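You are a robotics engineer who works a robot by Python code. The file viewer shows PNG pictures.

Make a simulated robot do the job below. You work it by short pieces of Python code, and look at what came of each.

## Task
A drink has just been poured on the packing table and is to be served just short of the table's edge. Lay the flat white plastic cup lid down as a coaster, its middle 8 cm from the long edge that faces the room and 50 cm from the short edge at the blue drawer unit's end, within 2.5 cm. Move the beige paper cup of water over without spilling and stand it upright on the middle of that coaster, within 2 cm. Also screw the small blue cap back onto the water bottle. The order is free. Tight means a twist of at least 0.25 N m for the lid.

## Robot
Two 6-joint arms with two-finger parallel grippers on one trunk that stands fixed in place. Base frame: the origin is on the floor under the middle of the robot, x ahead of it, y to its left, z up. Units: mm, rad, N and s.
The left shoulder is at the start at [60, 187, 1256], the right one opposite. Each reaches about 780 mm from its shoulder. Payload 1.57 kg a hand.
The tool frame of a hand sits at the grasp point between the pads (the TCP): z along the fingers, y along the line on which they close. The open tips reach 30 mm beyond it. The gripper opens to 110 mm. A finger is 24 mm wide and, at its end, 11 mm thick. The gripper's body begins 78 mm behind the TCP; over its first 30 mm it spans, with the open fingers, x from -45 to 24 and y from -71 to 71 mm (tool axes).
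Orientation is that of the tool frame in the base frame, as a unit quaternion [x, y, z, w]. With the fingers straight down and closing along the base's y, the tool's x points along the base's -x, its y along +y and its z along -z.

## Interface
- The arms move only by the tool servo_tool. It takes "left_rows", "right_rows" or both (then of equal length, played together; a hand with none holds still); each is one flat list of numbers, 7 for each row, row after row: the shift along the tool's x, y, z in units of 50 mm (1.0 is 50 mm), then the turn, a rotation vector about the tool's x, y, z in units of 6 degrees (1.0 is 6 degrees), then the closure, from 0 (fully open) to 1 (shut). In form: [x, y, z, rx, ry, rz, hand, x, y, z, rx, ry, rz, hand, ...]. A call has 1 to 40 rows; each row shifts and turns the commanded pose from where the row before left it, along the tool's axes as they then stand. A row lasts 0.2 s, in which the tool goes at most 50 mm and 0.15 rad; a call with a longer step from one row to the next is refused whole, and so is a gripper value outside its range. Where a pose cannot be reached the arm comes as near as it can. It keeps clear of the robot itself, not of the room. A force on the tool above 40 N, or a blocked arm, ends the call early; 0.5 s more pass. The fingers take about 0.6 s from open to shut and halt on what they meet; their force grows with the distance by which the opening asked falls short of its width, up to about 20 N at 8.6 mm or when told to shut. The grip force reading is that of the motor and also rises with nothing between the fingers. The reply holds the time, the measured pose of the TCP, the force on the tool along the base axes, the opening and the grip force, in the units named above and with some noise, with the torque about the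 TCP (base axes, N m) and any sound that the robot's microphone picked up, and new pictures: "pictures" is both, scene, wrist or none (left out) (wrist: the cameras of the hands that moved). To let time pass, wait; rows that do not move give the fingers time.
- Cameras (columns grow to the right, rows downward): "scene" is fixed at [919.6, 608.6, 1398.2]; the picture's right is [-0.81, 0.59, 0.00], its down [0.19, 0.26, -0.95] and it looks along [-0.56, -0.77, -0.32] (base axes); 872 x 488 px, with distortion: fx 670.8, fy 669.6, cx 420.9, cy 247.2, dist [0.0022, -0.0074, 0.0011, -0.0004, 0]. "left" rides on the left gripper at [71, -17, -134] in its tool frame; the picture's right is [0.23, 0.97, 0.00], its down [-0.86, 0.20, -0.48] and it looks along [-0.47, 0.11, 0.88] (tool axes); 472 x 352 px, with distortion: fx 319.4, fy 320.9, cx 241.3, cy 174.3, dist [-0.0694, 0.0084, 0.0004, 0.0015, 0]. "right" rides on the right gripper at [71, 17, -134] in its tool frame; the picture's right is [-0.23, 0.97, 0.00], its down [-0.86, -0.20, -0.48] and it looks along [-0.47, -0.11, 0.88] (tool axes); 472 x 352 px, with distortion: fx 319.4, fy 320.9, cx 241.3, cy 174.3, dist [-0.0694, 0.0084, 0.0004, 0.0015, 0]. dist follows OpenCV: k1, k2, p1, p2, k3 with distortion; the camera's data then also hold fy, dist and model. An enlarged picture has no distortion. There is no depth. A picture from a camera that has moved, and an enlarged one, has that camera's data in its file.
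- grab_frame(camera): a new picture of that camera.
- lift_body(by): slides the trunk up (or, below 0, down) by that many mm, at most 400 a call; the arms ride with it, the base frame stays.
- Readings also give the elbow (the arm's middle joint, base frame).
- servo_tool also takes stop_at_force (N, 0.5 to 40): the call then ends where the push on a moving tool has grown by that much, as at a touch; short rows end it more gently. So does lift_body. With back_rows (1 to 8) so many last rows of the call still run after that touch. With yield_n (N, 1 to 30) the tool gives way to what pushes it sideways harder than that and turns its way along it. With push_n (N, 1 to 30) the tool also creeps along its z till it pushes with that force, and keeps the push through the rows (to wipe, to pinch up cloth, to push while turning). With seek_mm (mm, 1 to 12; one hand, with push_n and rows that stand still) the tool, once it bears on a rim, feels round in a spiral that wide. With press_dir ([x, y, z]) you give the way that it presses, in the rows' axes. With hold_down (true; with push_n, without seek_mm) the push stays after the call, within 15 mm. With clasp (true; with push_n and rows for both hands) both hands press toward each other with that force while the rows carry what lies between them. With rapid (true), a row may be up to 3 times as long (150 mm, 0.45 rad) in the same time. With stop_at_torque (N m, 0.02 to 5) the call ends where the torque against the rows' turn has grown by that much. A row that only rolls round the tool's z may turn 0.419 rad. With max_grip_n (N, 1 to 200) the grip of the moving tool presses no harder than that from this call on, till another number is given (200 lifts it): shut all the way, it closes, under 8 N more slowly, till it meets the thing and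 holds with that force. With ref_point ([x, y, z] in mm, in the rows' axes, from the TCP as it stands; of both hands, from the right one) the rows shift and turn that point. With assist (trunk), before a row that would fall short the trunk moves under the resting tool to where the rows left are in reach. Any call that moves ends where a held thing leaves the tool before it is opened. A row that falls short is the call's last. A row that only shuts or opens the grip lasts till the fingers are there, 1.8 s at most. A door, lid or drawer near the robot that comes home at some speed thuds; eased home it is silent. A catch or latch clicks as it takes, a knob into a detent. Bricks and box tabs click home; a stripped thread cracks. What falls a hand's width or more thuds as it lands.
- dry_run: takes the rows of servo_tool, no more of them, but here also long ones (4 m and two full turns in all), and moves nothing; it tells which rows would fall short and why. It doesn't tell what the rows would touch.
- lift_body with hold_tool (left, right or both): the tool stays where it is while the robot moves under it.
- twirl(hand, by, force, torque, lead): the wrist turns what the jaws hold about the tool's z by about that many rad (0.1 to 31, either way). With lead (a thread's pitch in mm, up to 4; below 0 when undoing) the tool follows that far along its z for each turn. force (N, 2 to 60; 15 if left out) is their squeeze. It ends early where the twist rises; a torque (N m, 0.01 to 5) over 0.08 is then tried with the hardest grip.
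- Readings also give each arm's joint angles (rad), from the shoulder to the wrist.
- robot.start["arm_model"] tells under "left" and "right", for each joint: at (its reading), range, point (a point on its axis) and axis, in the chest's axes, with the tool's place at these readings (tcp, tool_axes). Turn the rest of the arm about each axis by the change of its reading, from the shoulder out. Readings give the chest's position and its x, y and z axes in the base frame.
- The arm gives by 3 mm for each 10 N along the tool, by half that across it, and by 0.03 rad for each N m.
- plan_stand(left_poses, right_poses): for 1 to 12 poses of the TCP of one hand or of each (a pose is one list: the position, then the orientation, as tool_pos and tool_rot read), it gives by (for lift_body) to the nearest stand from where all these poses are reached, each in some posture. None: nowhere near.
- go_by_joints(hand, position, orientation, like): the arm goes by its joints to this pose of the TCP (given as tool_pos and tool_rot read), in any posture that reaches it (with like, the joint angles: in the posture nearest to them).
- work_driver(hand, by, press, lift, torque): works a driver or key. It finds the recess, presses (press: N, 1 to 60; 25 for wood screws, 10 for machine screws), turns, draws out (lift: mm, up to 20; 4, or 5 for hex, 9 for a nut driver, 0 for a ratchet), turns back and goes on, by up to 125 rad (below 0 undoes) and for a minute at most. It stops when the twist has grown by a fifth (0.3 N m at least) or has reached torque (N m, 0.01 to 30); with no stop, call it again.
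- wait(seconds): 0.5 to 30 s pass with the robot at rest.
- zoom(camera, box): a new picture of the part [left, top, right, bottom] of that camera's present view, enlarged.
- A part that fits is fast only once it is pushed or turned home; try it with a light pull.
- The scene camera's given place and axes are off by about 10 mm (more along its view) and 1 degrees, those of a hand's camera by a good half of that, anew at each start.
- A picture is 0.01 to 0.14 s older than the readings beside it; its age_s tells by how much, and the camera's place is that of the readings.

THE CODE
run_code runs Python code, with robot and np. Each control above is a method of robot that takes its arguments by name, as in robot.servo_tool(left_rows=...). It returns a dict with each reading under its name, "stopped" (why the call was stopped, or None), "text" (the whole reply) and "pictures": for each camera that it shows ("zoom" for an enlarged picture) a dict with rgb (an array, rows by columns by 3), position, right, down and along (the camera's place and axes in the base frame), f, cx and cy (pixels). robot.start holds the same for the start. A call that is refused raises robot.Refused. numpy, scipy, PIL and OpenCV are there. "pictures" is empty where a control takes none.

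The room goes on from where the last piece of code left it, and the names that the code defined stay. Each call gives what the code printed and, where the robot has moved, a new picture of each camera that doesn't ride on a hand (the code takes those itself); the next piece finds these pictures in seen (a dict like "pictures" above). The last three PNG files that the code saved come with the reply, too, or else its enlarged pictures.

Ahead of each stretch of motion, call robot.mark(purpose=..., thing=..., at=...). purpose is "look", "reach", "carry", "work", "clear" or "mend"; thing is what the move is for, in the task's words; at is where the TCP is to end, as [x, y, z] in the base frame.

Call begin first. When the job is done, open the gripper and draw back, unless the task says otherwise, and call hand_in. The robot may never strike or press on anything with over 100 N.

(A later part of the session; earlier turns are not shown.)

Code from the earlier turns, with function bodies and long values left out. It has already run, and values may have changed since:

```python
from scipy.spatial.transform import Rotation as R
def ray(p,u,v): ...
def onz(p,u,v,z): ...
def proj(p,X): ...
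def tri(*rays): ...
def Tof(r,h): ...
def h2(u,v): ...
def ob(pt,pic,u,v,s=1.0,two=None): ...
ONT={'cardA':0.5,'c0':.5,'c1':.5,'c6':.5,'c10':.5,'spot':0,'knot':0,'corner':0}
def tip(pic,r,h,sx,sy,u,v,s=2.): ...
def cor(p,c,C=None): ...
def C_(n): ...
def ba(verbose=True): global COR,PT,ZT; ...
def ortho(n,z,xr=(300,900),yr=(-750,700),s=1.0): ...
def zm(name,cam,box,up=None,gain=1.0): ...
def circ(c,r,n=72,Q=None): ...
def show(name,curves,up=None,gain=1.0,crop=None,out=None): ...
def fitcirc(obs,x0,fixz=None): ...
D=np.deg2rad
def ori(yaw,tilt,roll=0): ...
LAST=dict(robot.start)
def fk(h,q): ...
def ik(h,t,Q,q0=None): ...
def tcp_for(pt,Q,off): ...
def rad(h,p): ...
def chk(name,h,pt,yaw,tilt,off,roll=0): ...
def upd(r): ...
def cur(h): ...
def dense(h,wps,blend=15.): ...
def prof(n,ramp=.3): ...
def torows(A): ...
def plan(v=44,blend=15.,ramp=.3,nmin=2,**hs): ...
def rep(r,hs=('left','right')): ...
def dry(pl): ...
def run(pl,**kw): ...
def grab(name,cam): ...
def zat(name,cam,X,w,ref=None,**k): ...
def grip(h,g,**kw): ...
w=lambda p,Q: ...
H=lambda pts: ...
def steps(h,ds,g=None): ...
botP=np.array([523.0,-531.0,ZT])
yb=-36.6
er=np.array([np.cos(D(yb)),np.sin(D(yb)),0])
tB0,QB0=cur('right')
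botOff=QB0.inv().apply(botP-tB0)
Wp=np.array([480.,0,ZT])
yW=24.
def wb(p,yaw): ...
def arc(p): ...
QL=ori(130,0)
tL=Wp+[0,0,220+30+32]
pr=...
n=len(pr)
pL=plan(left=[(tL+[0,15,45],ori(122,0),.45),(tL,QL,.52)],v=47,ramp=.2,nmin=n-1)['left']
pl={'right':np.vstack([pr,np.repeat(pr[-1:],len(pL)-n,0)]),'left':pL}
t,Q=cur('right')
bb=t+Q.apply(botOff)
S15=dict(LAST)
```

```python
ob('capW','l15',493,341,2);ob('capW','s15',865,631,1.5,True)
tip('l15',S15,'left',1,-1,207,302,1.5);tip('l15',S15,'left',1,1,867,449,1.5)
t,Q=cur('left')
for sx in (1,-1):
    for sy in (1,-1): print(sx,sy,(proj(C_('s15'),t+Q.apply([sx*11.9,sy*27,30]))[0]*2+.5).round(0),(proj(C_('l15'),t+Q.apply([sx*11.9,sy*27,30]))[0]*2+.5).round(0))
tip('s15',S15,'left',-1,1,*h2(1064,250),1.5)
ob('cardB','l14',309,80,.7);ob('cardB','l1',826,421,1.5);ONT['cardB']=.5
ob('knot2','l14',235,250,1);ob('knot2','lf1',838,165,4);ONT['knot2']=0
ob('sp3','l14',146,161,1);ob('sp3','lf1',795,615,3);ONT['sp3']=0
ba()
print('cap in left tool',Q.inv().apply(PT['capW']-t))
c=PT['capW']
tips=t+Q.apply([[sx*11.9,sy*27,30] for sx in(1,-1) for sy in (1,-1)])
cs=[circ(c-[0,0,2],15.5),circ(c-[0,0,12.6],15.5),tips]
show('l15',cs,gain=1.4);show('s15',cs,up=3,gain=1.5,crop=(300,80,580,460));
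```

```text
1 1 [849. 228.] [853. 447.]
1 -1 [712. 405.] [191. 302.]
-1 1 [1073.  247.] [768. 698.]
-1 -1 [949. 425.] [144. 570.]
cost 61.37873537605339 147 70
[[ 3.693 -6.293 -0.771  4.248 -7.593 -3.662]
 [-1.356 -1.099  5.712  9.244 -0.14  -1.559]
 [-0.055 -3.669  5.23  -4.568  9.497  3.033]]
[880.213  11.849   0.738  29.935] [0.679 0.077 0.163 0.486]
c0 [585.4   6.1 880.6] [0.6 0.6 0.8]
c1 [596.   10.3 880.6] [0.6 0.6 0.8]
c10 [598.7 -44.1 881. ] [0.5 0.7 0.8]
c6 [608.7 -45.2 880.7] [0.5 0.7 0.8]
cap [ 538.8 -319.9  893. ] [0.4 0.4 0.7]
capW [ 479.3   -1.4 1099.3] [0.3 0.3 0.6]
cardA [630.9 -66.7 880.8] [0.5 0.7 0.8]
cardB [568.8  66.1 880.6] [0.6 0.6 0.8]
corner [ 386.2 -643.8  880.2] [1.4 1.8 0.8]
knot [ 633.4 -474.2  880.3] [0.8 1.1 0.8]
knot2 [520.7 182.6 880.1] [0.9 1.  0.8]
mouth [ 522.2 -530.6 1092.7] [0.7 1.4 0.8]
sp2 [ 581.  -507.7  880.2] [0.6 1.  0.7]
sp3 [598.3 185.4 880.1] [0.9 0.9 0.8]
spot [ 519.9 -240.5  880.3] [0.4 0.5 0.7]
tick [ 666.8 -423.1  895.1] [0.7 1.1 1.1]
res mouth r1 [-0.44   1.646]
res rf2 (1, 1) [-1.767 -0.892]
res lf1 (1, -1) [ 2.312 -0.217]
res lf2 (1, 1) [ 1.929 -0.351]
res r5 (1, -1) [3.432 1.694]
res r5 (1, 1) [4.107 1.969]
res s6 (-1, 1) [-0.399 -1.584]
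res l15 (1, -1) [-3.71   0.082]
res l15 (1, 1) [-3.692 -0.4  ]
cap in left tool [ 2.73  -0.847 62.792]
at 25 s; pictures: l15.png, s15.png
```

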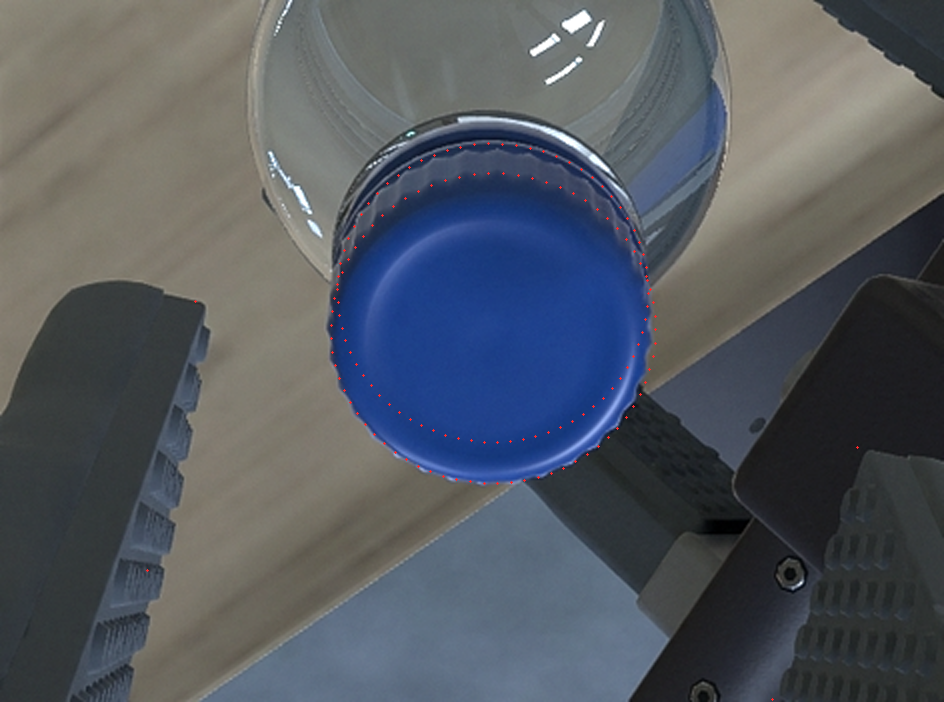

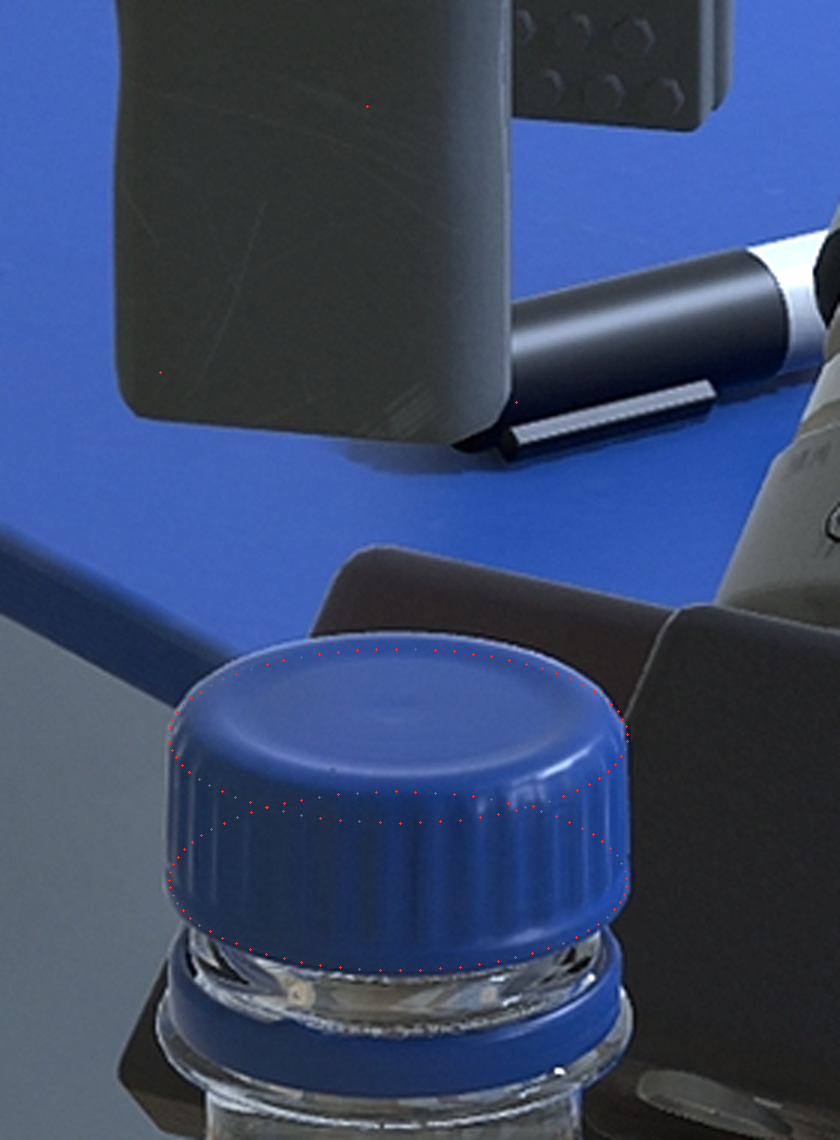

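```python
tg=np.array([479.5,-1.2,1118.3]);QL=ori(130.2,0)
robot.mark(purpose='reach',thing='small blue cap',at=tg.tolist())
r=run(plan(left=[(tg+[0,0,22],QL,.56),(tg,QL,.6)],v=16,blend=6))
t,Q=cur('left');print('cap in left tool',Q.inv().apply(PT['capW']-t))
zat('l16','left',PT['capW'],140,gain=1.4);zat('s16','scene',Wp+[0,0,215],146,gain=1.6,up=1);
show('l16',cs[:2],gain=1.4);
```

```text
t 26.3 stopped None
left [480.6, -1.1, 1118.3] [0.906, -0.423, 0.002, 0.0] F [0.2, -0.3, -1.1] T [0.0, -0.03, 0.03] gap 45.0 gf 0.1 q [-0.422, 0.738, 0.0, 1.297, 0.0, 1.1, 2.691]
  | left joints allow a turn about the tool's z of: [5.585, -0.175]
  | chest position: [2.1, -1.1, 1255.7]
left rows 4 err [1.1 0.1 0. ] [-0.002 -0.004 -0.004]
cap in left tool [-0.637  1.207 18.999]
at 26 s; pictures: scene, s16.png, l16.png
```

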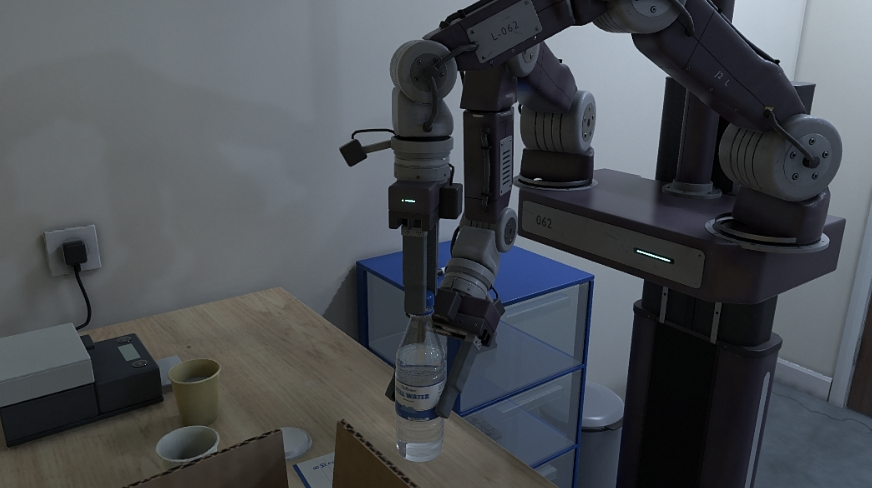

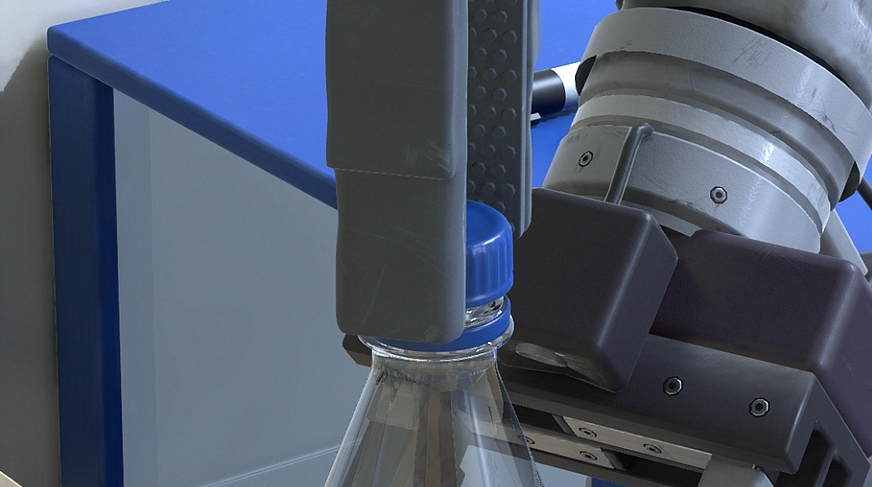

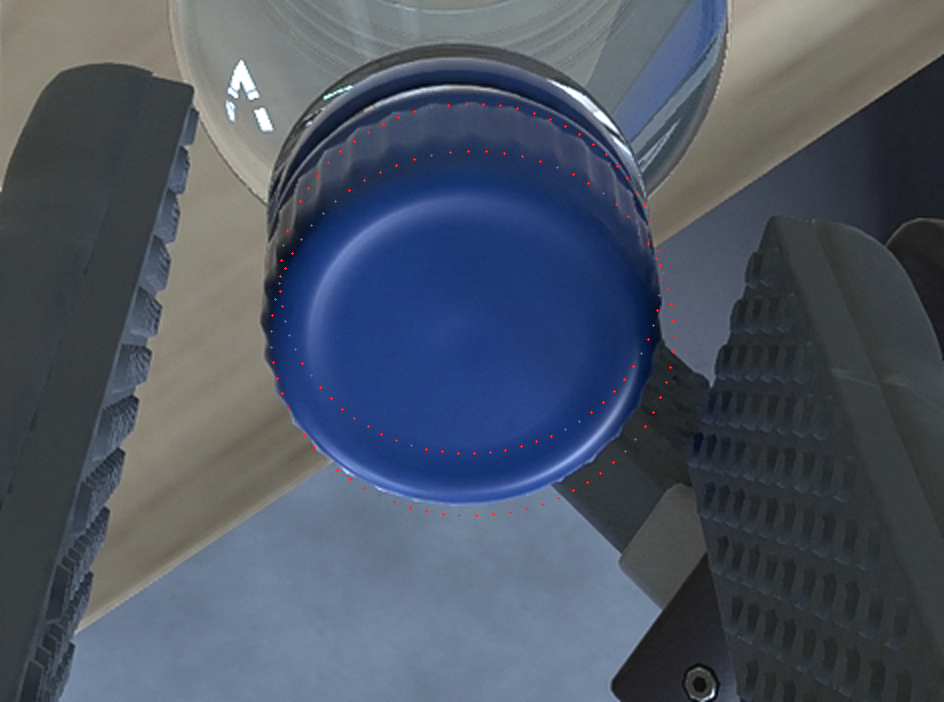

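```python
robot.mark(purpose='work',thing='small blue cap',at=(tg-[0,0,3]).tolist())
r=grip('left',1)
rep(r,['right'])
angs=[.1,.18]+[.25]*20
rows=[x for a in angs for x in [0,0,0,0,0,a/D(6),1]]
d=robot.dry_run(left_rows=rows)['text'];print(d)
if 'every row is in reach' in d:
    r=upd(robot.servo_tool(left_rows=rows,push_n=3,stop_at_torque=0.3));rep(r)
zat('l17','left',PT['capW'],140,gain=1.4);zat('s17','scene',Wp+[0,0,215],146,gain=1.6,up=1);
```

```text
t 27.2 stopped None
left [480.2, -0.8, 1117.6] [0.906, -0.423, 0.0, 0.001] F [-0.4, 0.9, 0.2] T [0.03, 0.02, 0.01] gap 30.4 gf 20.5 q [-0.422, 0.742, 0.0, 1.29, 0.0, 1.108, 2.691]
  | left joints allow a turn about the tool's z of: [5.585, -0.175]
  | chest position: [2.0, -1.4, 1255.7]
t 27.2 stopped None
right [470.4, -5.4, 968.9] [-0.191, 0.897, 0.081, 0.39] F [-0.4, -0.7, -0.6] T [0.0, 0.09, 0.03] gap 61.6 gf 15.4 q [-0.424, 0.97, 0.0, 2.243, 0.01, -0.894, -0.005]
  | left joints allow a turn about the tool's z of: [5.585, -0.175]
  | chest position: [2.0, -1.4, 1255.7]
every row is in reach
t 31.8 stopped stopped in row 21 (left hand): the torque grew by the amount asked; the commanded pose is now the measured one
left [479.5, -0.8, 1115.7] [0.914, 0.405, 0.001, 0.002] F [0.3, -0.3, 1.1] T [-0.03, 0.0, -0.37] gap 30.8 gf 19.8 q [-0.422, 0.74, 0.0, 1.304, 0.002, 1.091, -1.887]
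right [470.5, -5.4, 969.0] [-0.191, 0.898, 0.081, 0.388] F [0.2, -0.1, -3.9] T [0.05, 0.04, 0.38] gap 61.4 gf 15.1 q [-0.422, 0.967, 0.0, 2.243, 0.009, -0.885, -0.003]
  | left joints allow a turn about the tool's z of: [1.047, -4.887]
  | chest position: [2.6, -1.4, 1255.5]
  | stopped in row 21 (left hand): the torque grew by the amount asked; the commanded pose is now the measured one
at 32 s; pictures: scene, l17.png, s17.png
```

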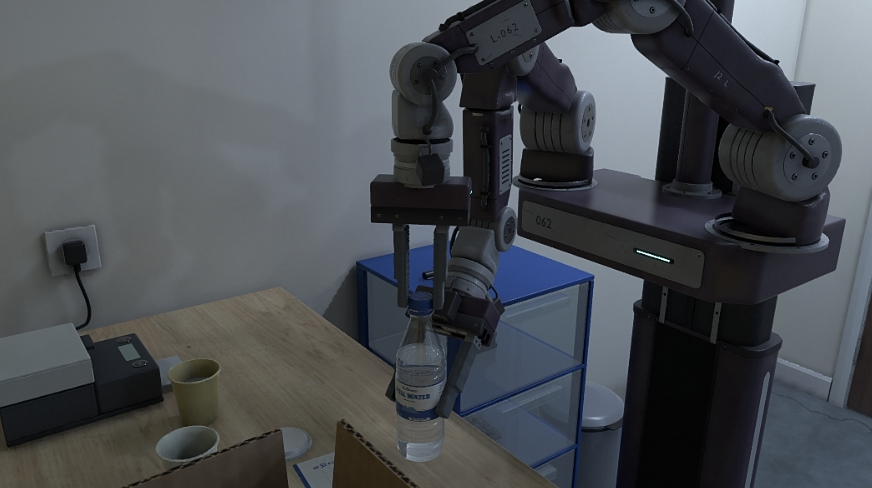

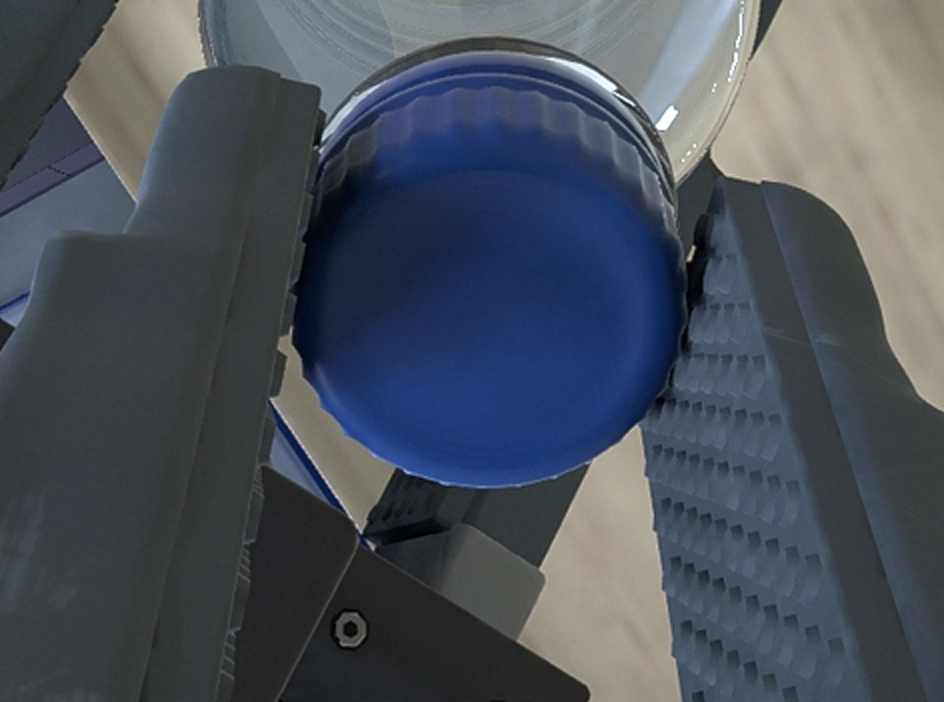

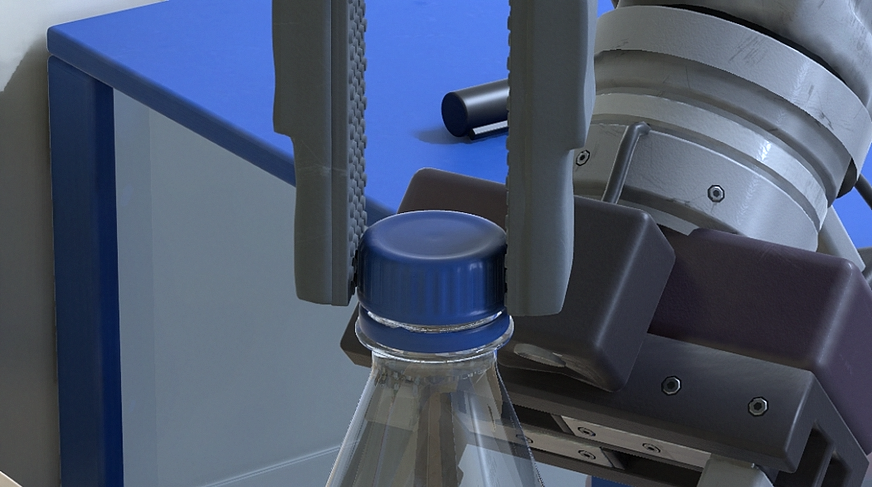

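```python
rows=[x for a in [.04]*3+[0,0,0] for x in [0,0,0,0,0,a/D(6),1]]
r=upd(robot.servo_tool(left_rows=rows));rep(r)
zat('l18','left',PT['capW'],140,gain=1.4);zat('s18','scene',Wp+[0,0,215],146,gain=1.6,up=1);
```

```text
t 33.2 stopped None
left [479.6, -0.6, 1115.9] [0.932, 0.361, 0.002, 0.002] F [0.0, -2.5, 0.0] T [-0.12, -0.03, 0.41] gap 30.5 gf 20.1 q [-0.422, 0.74, 0.0, 1.304, 0.002, 1.089, -1.983]
right [470.6, -5.4, 969.2] [-0.185, 0.899, 0.078, 0.39] F [0.7, 1.0, -3.1] T [-0.15, 0.1, -0.41] gap 61.8 gf 15.8 q [-0.433, 0.969, 0.0, 2.243, 0.033, -0.888, -0.005]
  | left joints allow a turn about the tool's z of: [0.873, -4.887]
  | chest position: [2.3, -1.2, 1255.6]
at 33 s; pictures: scene, l18.png, s18.png
```

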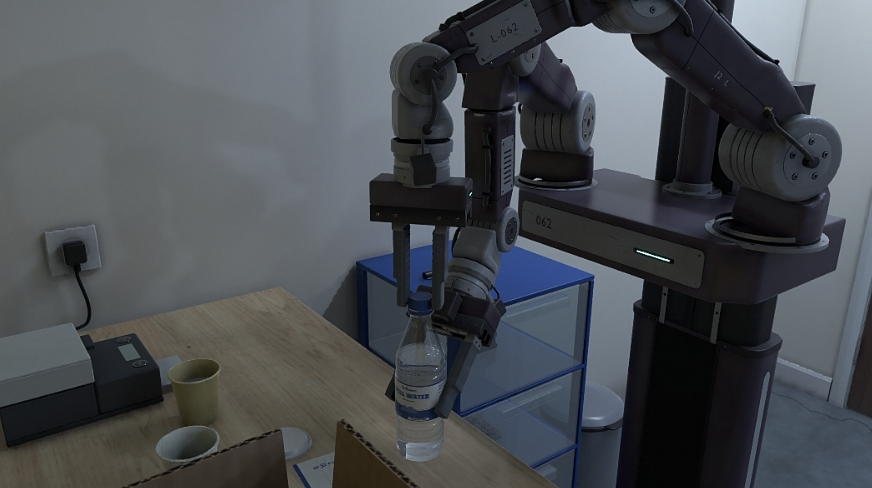

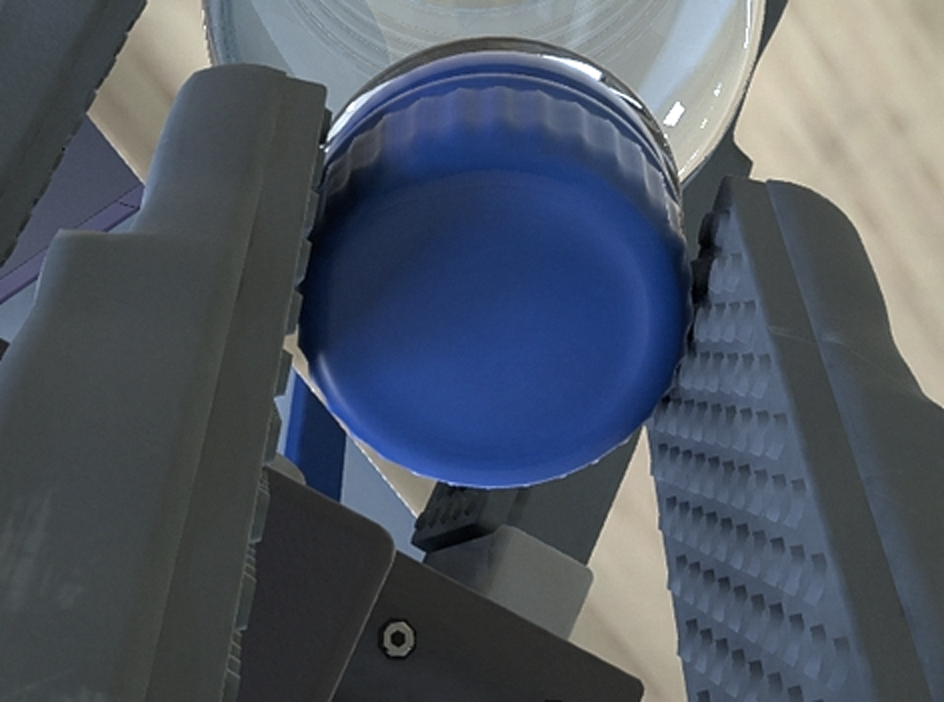

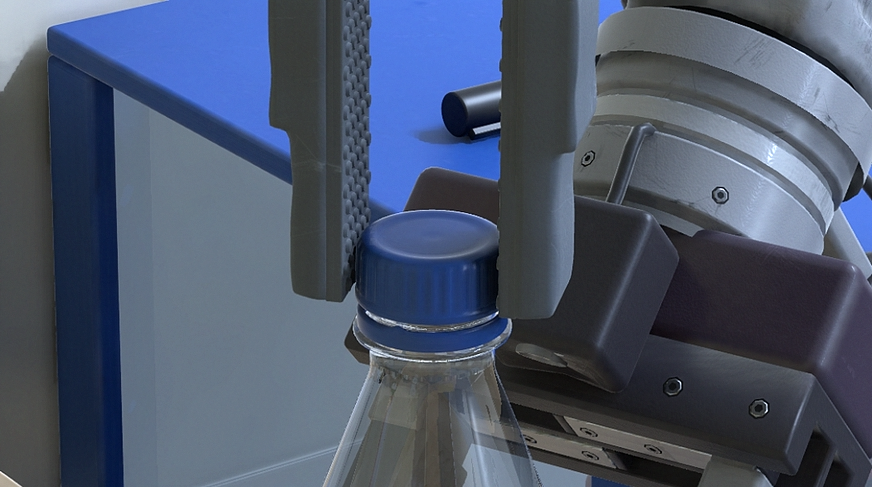

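```python
tLh=np.array([420,210,1270.])
robot.mark(purpose='clear',thing='small blue cap',at=tLh.tolist())
grip('left',.5)
t,Q=cur('left')
pl=plan(left=[(t+[0,0,60],Q,.3),(tLh,ori(-60,12),0)],v=46,blend=15,ramp=.25)
dry(pl);run(pl)
robot.mark(purpose='carry',thing='water bottle',at=tB0.tolist())
pl=plan(right=[wb(Wp+[0,0,28],yW),arc([495,-135,ZT+34]),arc([505,-270,ZT+34]),arc([515,-400,ZT+34]),wb(botP+[0,0,28],yb),wb(botP+[0,0,0],yb)],v=42,blend=12,ramp=.35)
dry(pl);run(pl)
t,Q=cur('right');print('bottle base',t+Q.apply(botOff))
zat('s19','scene',botP+[0,0,130],260,gain=1.5,up=1);grab('l19','left');
```

```text
t 34.1 stopped None
left [480.4, -0.8, 1114.9] [0.936, 0.352, 0.001, 0.002] F [-0.1, 0.3, 0.5] T [0.0, -0.01, -0.02] gap 54.4 gf 0.0 q [-0.421, 0.742, 0.0, 1.299, 0.002, 1.093, -2.002]
  | left joints allow a turn about the tool's z of: [0.873, -4.887]
  | chest position: [2.5, -1.3, 1255.6]
every row is in reach
t 37.9 stopped None
left [417.8, 209.2, 1268.0] [0.494, 0.862, -0.054, 0.093] F [-0.5, -0.6, -0.1] T [0.04, 0.02, -0.01] gap 108.2 gf 0.0 q [0.199, 0.18, 0.0, 1.618, 0.213, 1.278, -1.293]
  | left joints allow a turn about the tool's z of: [1.571, -4.189]
  | chest position: [1.4, 0.6, 1255.7]
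left rows 15 err [-2.2 -0.8 -2. ] [-0.006 -0.002  0.006]
every row is in reach
t 43.1 stopped None
right [513.8, -527.2, 972.9] [0.289, 0.87, -0.125, 0.38] F [-1.0, 0.0, -3.1] T [0.05, 0.05, -0.03] gap 61.8 gf 15.2 q [0.646, 1.072, 0.0, 1.709, -0.017, -0.466, 0.014]
  | right joints allow a turn about the tool's z of: [2.967, -2.967]
  | chest position: [1.9, -1.6, 1254.5]
right rows 20 err [-0.1 -1.6  3.4] [-0.001 -0.004 -0.   ]
bottle base [ 523.278 -532.726  883.588]
at 43 s; pictures: scene, s19.png, l19.png
```

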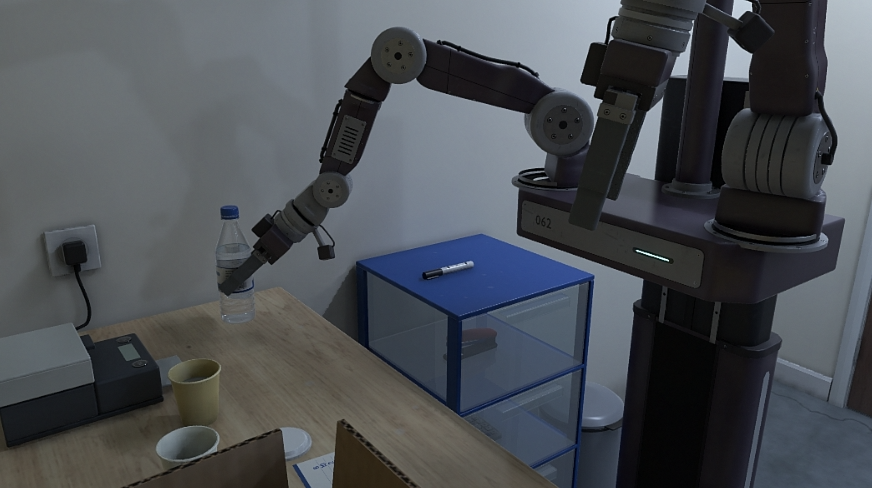

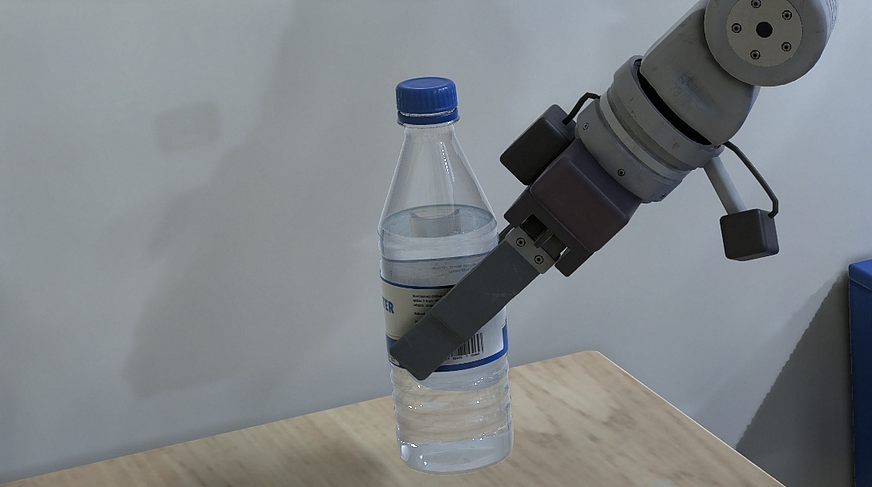

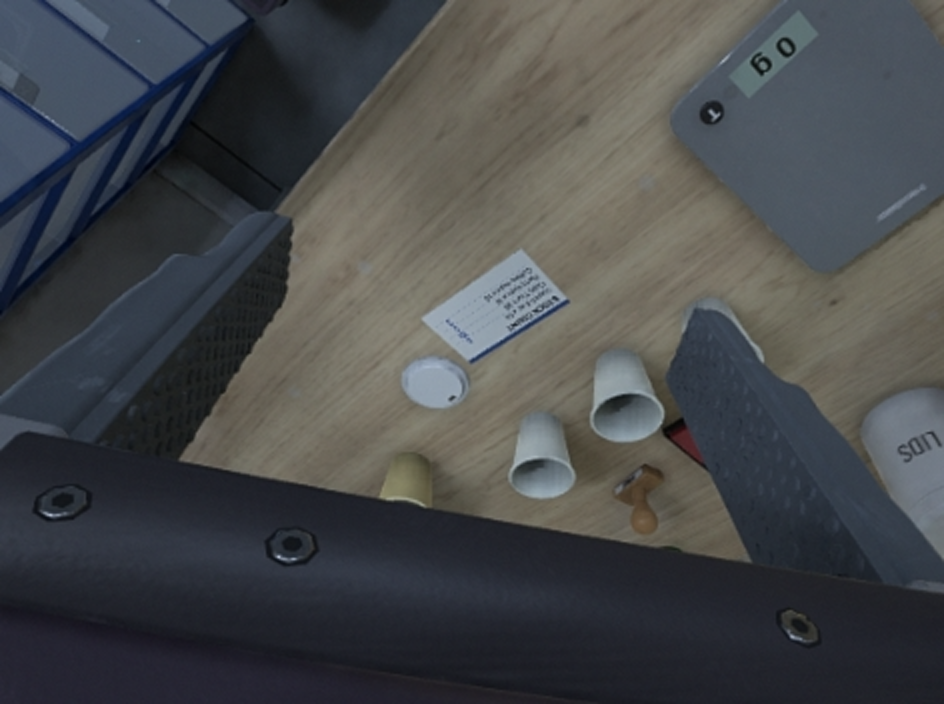

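```python
r=run(steps('right',[[0,0,-1.6],[0,0,-1.4],[0,0,-1.0],[0,0,-.6]]))
t,Q=cur('right');print('bottle base',t+Q.apply(botOff))
lidP=np.array([622,-113,ZT])
zat('l20','left',lidP,80,gain=1.2);zat('s20','scene',lidP,146,gain=1.5,up=1);
```

```text
t 44.1 stopped None
right [515.4, -526.7, 969.4] [0.287, 0.87, -0.126, 0.381] F [0.1, -0.8, 0.6] T [0.01, 0.03, 0.0] gap 61.8 gf 15.6 q [0.642, 1.084, 0.0, 1.702, -0.007, -0.473, 0.003]
  | right joints allow a turn about the tool's z of: [2.967, -2.967]
  | chest position: [1.4, -1.4, 1254.6]
right rows 4 err [1.6 0.5 1.1] [-0.004 -0.001  0.003]
bottle base [ 524.954 -532.541  880.116]
at 44 s; pictures: scene, l20.png, s20.png
```

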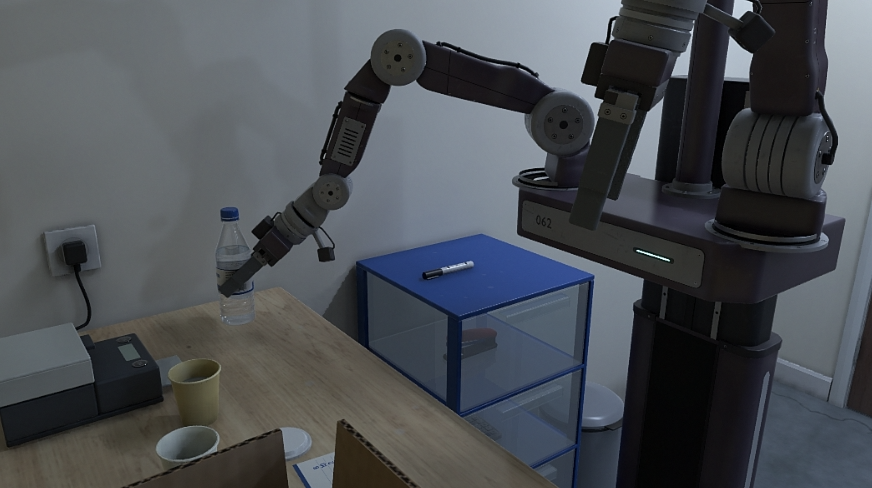

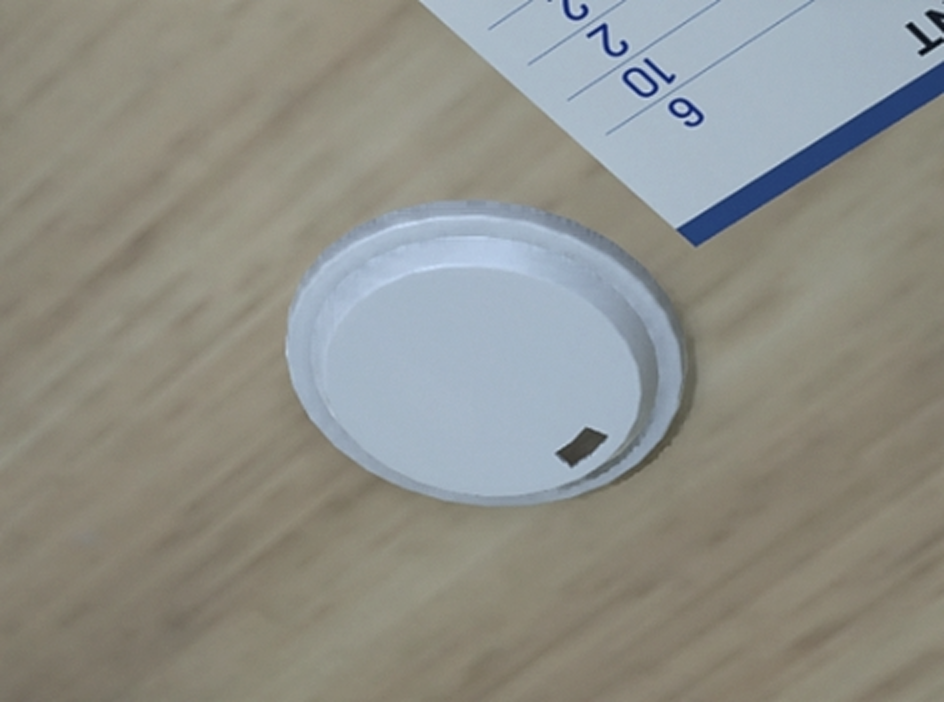

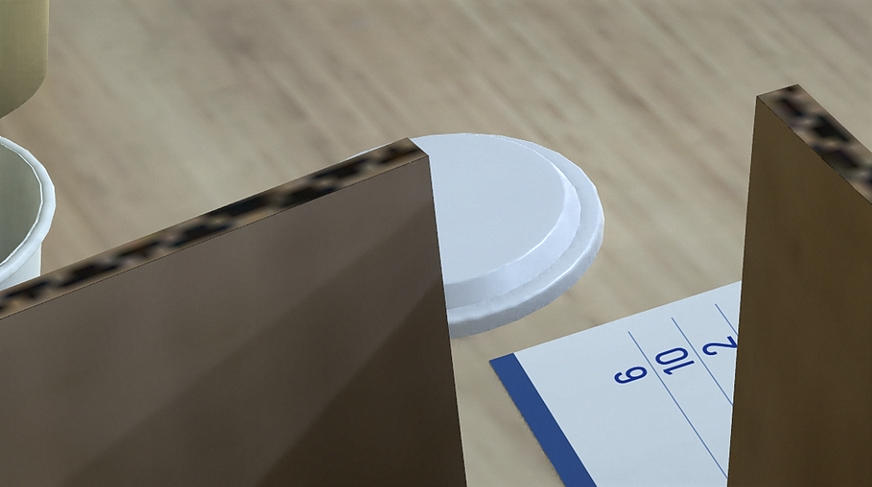

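```python
print(onz(C_('l20'),696,246,ZT+.5),onz(C_('s20'),488,361,ZT+.5),PT['cardA'])
lt,e=fitcirc([('s20',[(565,200),(470,133),(540,152),(450,281),(530,252)]),('l20',[(326,370),(640,390),(470,266),(490,494),(365,290),(600,320),(380,460)]),('l1',[(193,495),(30,361),(100,580),(130,405)])],[622,-113,889,28]);print('top',lt,e)
lb,e=fitcirc([('s20',[(452,338),(530,316),(580,282)]),('l20',[(460,200),(360,222),(580,223),(655,280)]),('l1',[(35,319),(150,360),(210,425)])],[622,-113,881,37],fixz=ZT);print('bottom',lb,e)
lidP=np.array([lt[0],lt[1],ZT])
cs=[circ(lt[:3],lt[3]),circ(lidP,36.5),circ(lidP+[0,0,4.5],36.5)]
show('s20',cs,up=3,gain=1.4,crop=(380,110,650,360));show('l20',cs)
zm('s21','scene',[180,262,326,344],gain=1.4)
for n,pts in [('s1',[(0,426),(150,392),(420,330),(540,368),(620,427),(695,483)]),('s14',[(250,173),(340,229),(560,392),(670,477)]),('s7',[(740,4),(868,98)])]:
    for u,v in pts: print(n,u,v,onz(C_(n),u,v,ZT).round(1))
for n,pts in [('r12',[(0,189),(200,226),(330,251)]),('l14',[(400,360),(740,128),(900,17)]),('l19',[(320,158),(440,10)])]:
    for u,v in pts: print(n,u,v,onz(C_(n),*h2(u,v),ZT).round(1))
```

```text
[764.748 -16.45  880.713] [630.984 -67.142 880.713] [630.885 -66.714 880.819]
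top [ 622.06 -110.28  891.11   28.26] [ 2.6 -1.5 -0.7  0.4 -0.6  2.4 -3.1 -0.6  0.6 -1.9  0.3  1.3  1.  -4.
  1.8  1.1]
bottom [ 622.72 -113.15  880.21   36.84] [ 4.3  0.3 -2.2 -0.1  0.9 -2.7 -3.8 -1.2  1.8  4.5]
s1 0 426 [ 663.3 -646.9  880.2]
s1 150 392 [ 581.9 -646.6  880.2]
s1 420 330 [ 419.4 -647.1  880.2]
s1 540 368 [ 386.5 -550.9  880.2]
s1 620 427 [ 387.6 -449.5  880.2]
s1 695 483 [ 388.9 -364.   880.2]
s14 250 173 [ 389.6 -395.   880.2]
s14 340 229 [ 381.9 -264.2  880.2]
s14 560 392 [386.8   5.7 880.2]
s14 670 477 [391.  108.4 880.2]
s7 740 4 [ 386.9 -431.6  880.2]
s7 868 98 [ 387.7 -349.1  880.2]
r12 0 189 [ 437.8 -649.6  880.2]
r12 200 226 [ 503.8 -649.4  880.2]
r12 330 251 [ 562.7 -649.6  880.2]
l14 400 360 [387.5 145.7 880.2]
l14 740 128 [ 387.7 -131.3  880.2]
l14 900 17 [ 389.3 -239.7  880.2]
l19 320 158 [388.9  11.6 880.2]
l19 440 10 [387.3 166.9 880.2]
at 44 s; pictures: s20.png, l20.png, s21.png
```

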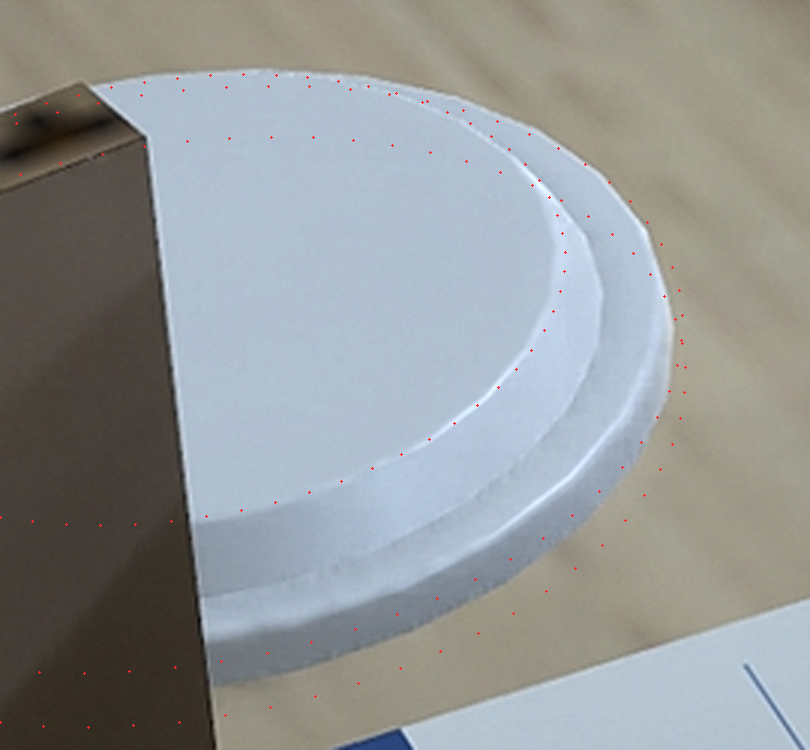

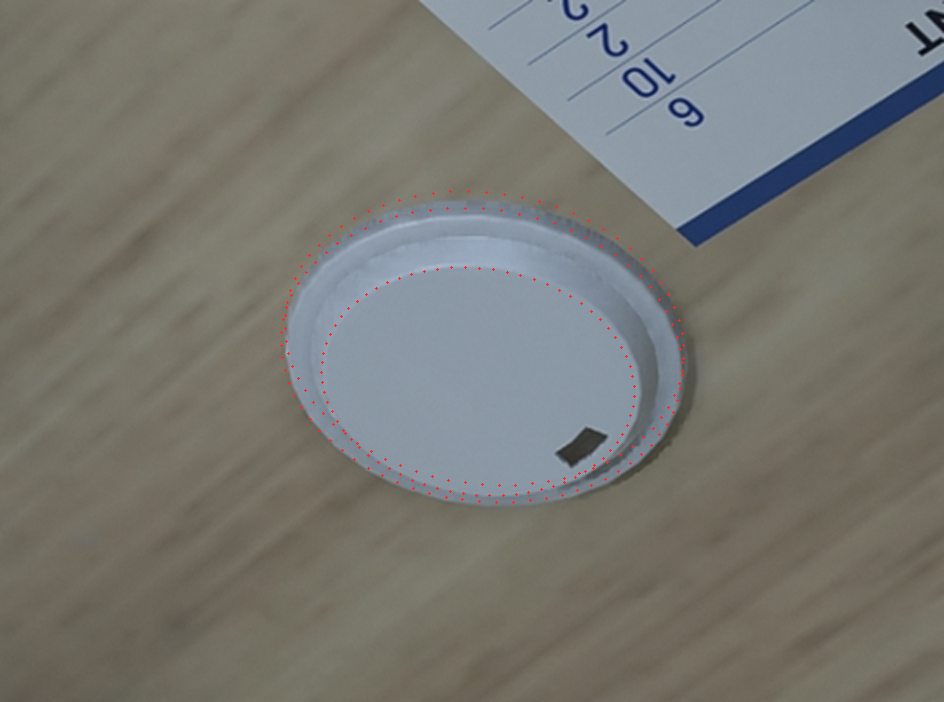

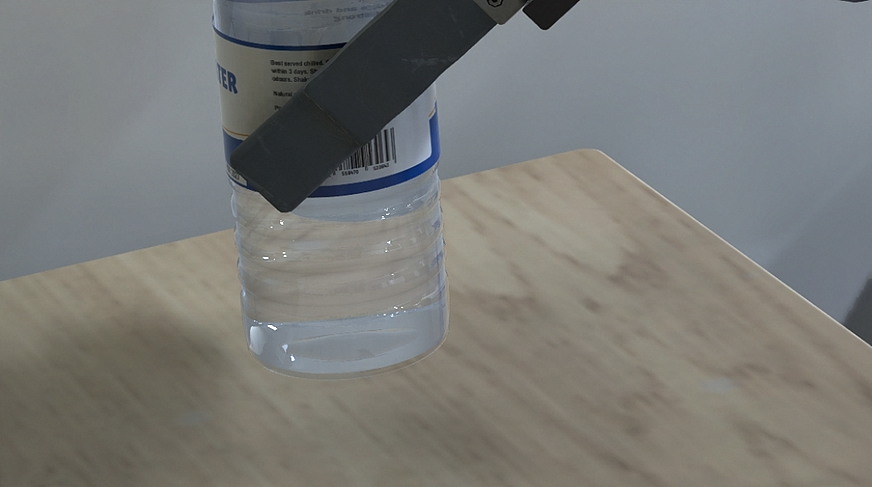

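```python
lidP=np.array([622.5,-112.5,ZT]);goal=np.array([467.5,-149,ZT])
Ql=ori(7.7,11);tl=tcp_for(lidP+[0,0,1.8],Ql,[5.5,0,30])
t,Q=cur('right')
robot.mark(purpose='clear',thing='water bottle',at=(t-75*er+[0,0,30]).tolist())
grip('right',.05)
pl=plan(right=[(t-80*er+[0,0,28],ori(yb,44),0),([480,-380,1015],ori(-24,34),0),(tl+[-25,-35,85],ori(4,13),.15),(tl+[0,0,28],Ql,.2)],v=46,blend=13,ramp=.25)
dry(pl)
for a in pl['right'][:12]:
    Qa=R.from_quat(a[3:7]);g=55*(1-a[7])
    pts=a[:3]+Qa.apply([[x,s*g,z] for x in (-12,0,12) for s in (1,-1) for z in (30,15,0,-20,-40)])
    print(round(np.linalg.norm(pts[:,:2]-[525,-532.5],axis=1).min()-32.5),end=' ')
```

```text
t 45.5 stopped None
right [515.5, -526.9, 969.1] [0.287, 0.87, -0.126, 0.381] F [-0.2, 0.0, -0.2] T [-0.03, 0.03, -0.04] gap 104.4 gf 0.0 q [0.642, 1.086, 0.0, 1.7, -0.009, -0.473, 0.005]
  | right joints allow a turn about the tool's z of: [2.967, -2.967]
  | chest position: [1.4, -1.1, 1254.6]
right hand would fall short: row 8, 9, 10, 11, 12 (row 8: the arm can't take that pose from this posture; short by 7.0 mm and 0.017 rad; another posture of the arm reaches the last pose; with assist the robot looks for a place from which the rows are in reach)
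19 19 20 33 43 46 71 106 147 191 236 277
at 46 s; pictures: scene
```

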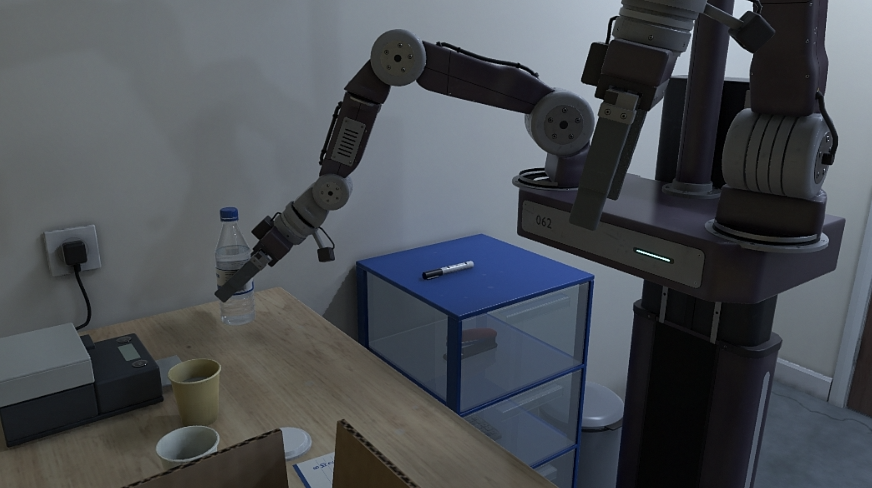

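```python
def radr(p):
    s=np.array(LAST['chest position'])[:2]+[59.2,-187.2];return float(np.degrees(np.arctan2(p[1]-s[1],p[0]-s[0])))
def radialize(pl):
    A=pl['right']
    for a in A[1:]:
        z=R.from_quat(a[3:7]).apply([0,0,1]);a[3:7]=ori(radr(a[:3]),np.degrees(np.arccos(-z[2]))).as_quat()
    return pl
Ql=ori(radr(lidP),11);tl=tcp_for(lidP+[0,0,1.8],Ql,[5.5,0,30])
pl=radialize(plan(right=[(t-80*er+[0,0,28],ori(yb,44),0),([480,-380,1015],ori(-24,34),0),(tl+[-25,-35,85],ori(4,13),.15),(tl+[0,0,28],Ql,.2)],v=45,blend=13,ramp=.25))
d=robot.dry_run(right_rows=torows(pl['right']))['text'];print(d)
if 'every row is in reach' in d:
    robot.mark(purpose='reach',thing='flat white plastic cup lid',at=tl.tolist())
    run(pl);S22=dict(LAST)
    grab('r22','right');zat('s22','scene',lidP+[0,0,15],146,gain=1.5,up=1);zat('l22','left',lidP+[0,0,15],100,gain=1.2)
    cs=[circ(lidP+[0,0,10],28.3),circ(lidP,36.3),circ(lidP+[0,0,4],36.3)]
    show('r22',cs,gain=1.2)
```

```text
every row is in reach
t 49.6 stopped None
right [622.1, -111.8, 938.1] [-0.068, 0.993, 0.007, 0.095] F [-0.9, 0.0, 0.3] T [0.0, -0.02, 0.03] gap 89.6 gf 0.2 q [-0.131, 1.375, 0.0, 0.731, 0.003, 0.841, -0.007]
  | right joints allow a turn about the tool's z of: [2.967, -2.967]
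  | chest position: [2.7, 1.1, 1256.0]
right rows 15 err [-0.1  0.7 -2.4] [0.001 0.001 0.003]
at 50 s; pictures: scene, s22.png, l22.png, r22.png
```

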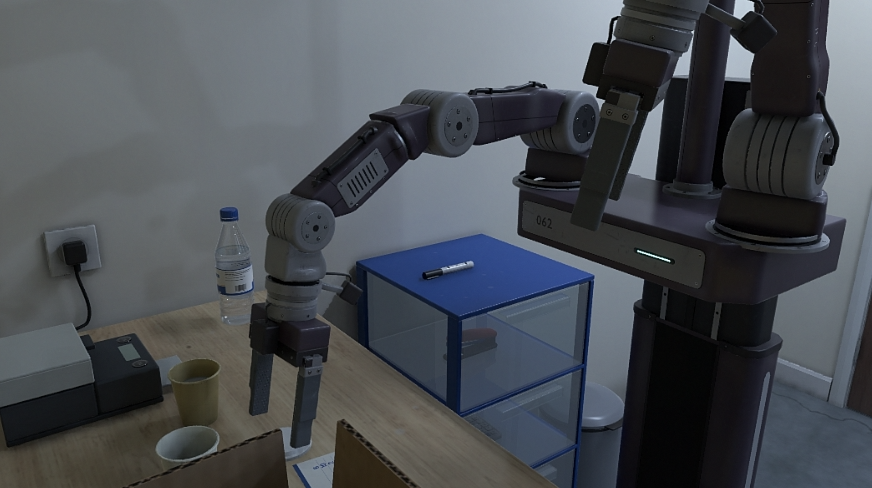

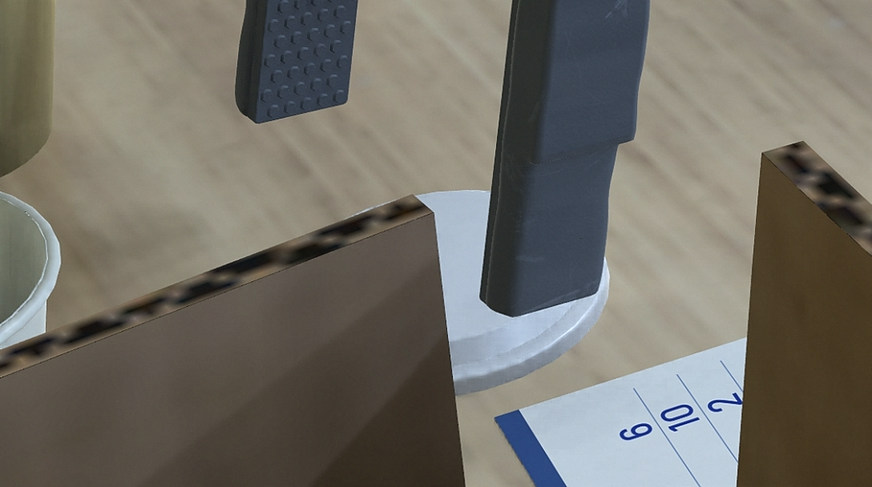

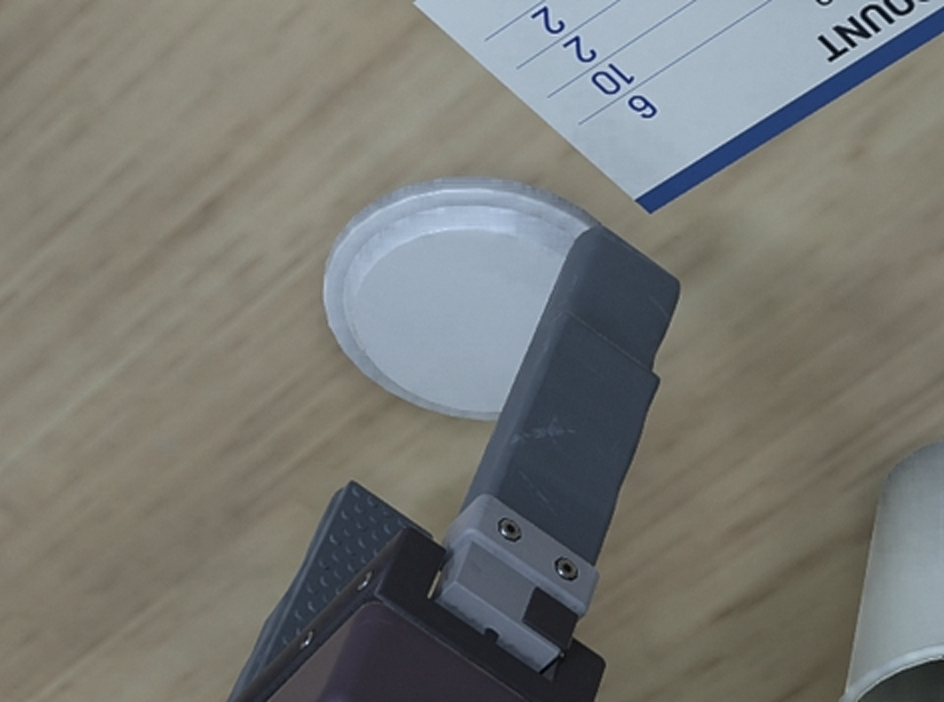

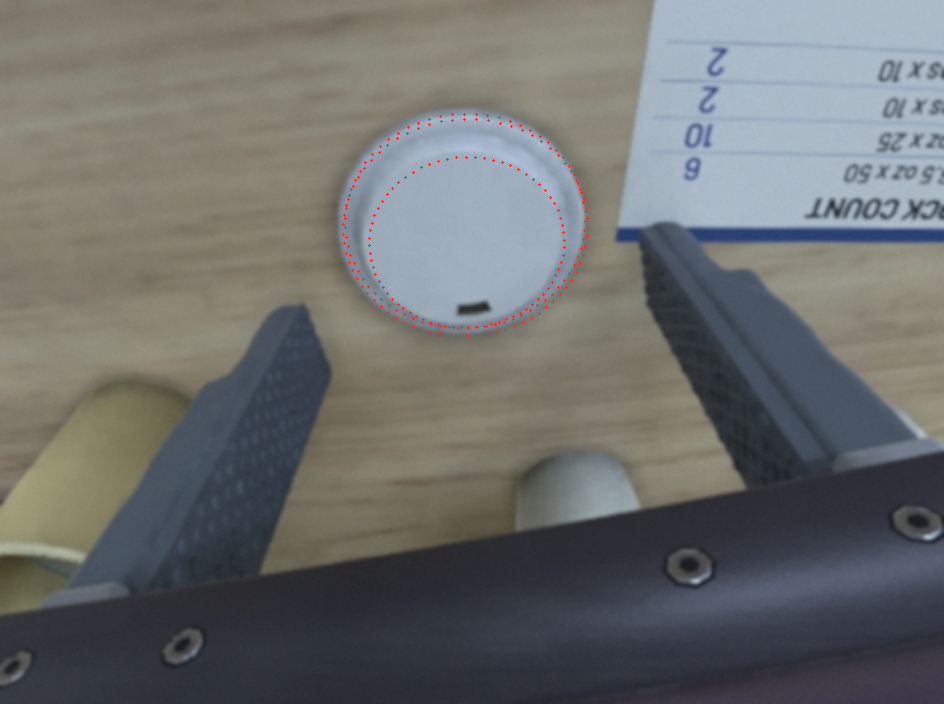

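```python
t,Q=cur('right')
print(tri(ray(C_('s22'),349,103),ray(C_('l22'),*h2(353,480))),t+Q.apply([11.9,-45.6,30]))
print(tri(ray(C_('s22'),494,417),ray(C_('l22'),*h2(650,214)),ray(C_('r22'),*h2(615,242))))
lidP=np.array([621.6,-113.4,ZT]);tl=tcp_for(lidP+[0,0,2.4],Ql,[5.0,0,30])
r=run(plan(right=[(tl,Ql,.24)],v=8,ramp=.45))
t,Q=cur('right');print('low corner',(t+Q.apply([[12,-42,30],[12,42,30]]))[:,2]-ZT)
zat('s23','scene',lidP+[0,0,15],146,gain=1.5,up=1);grab('r23','right');
```

```text
(array([ 623.169, -154.323,  908.696]), [0.9, 0.9]) [ 622.378 -157.76   906.343]
(array([631.109, -66.047, 880.193]), [1.2, 1.5, 0.6])
t 51.1 stopped None
right [622.2, -114.4, 914.4] [-0.068, 0.993, 0.007, 0.094] F [-0.3, 0.5, 0.0] T [-0.02, 0.01, -0.01] gap 85.4 gf 0.1 q [-0.129, 1.443, 0.0, 0.689, 0.003, 0.82, -0.009]
  | right joints allow a turn about the tool's z of: [2.967, -2.967]
  | chest position: [2.8, 1.1, 1256.0]
right rows 6 err [ 1.4 -0.9  1.4] [0.001 0.003 0.003]
low corner [2.421 2.515]
at 51 s; pictures: scene, s23.png, r23.png
```

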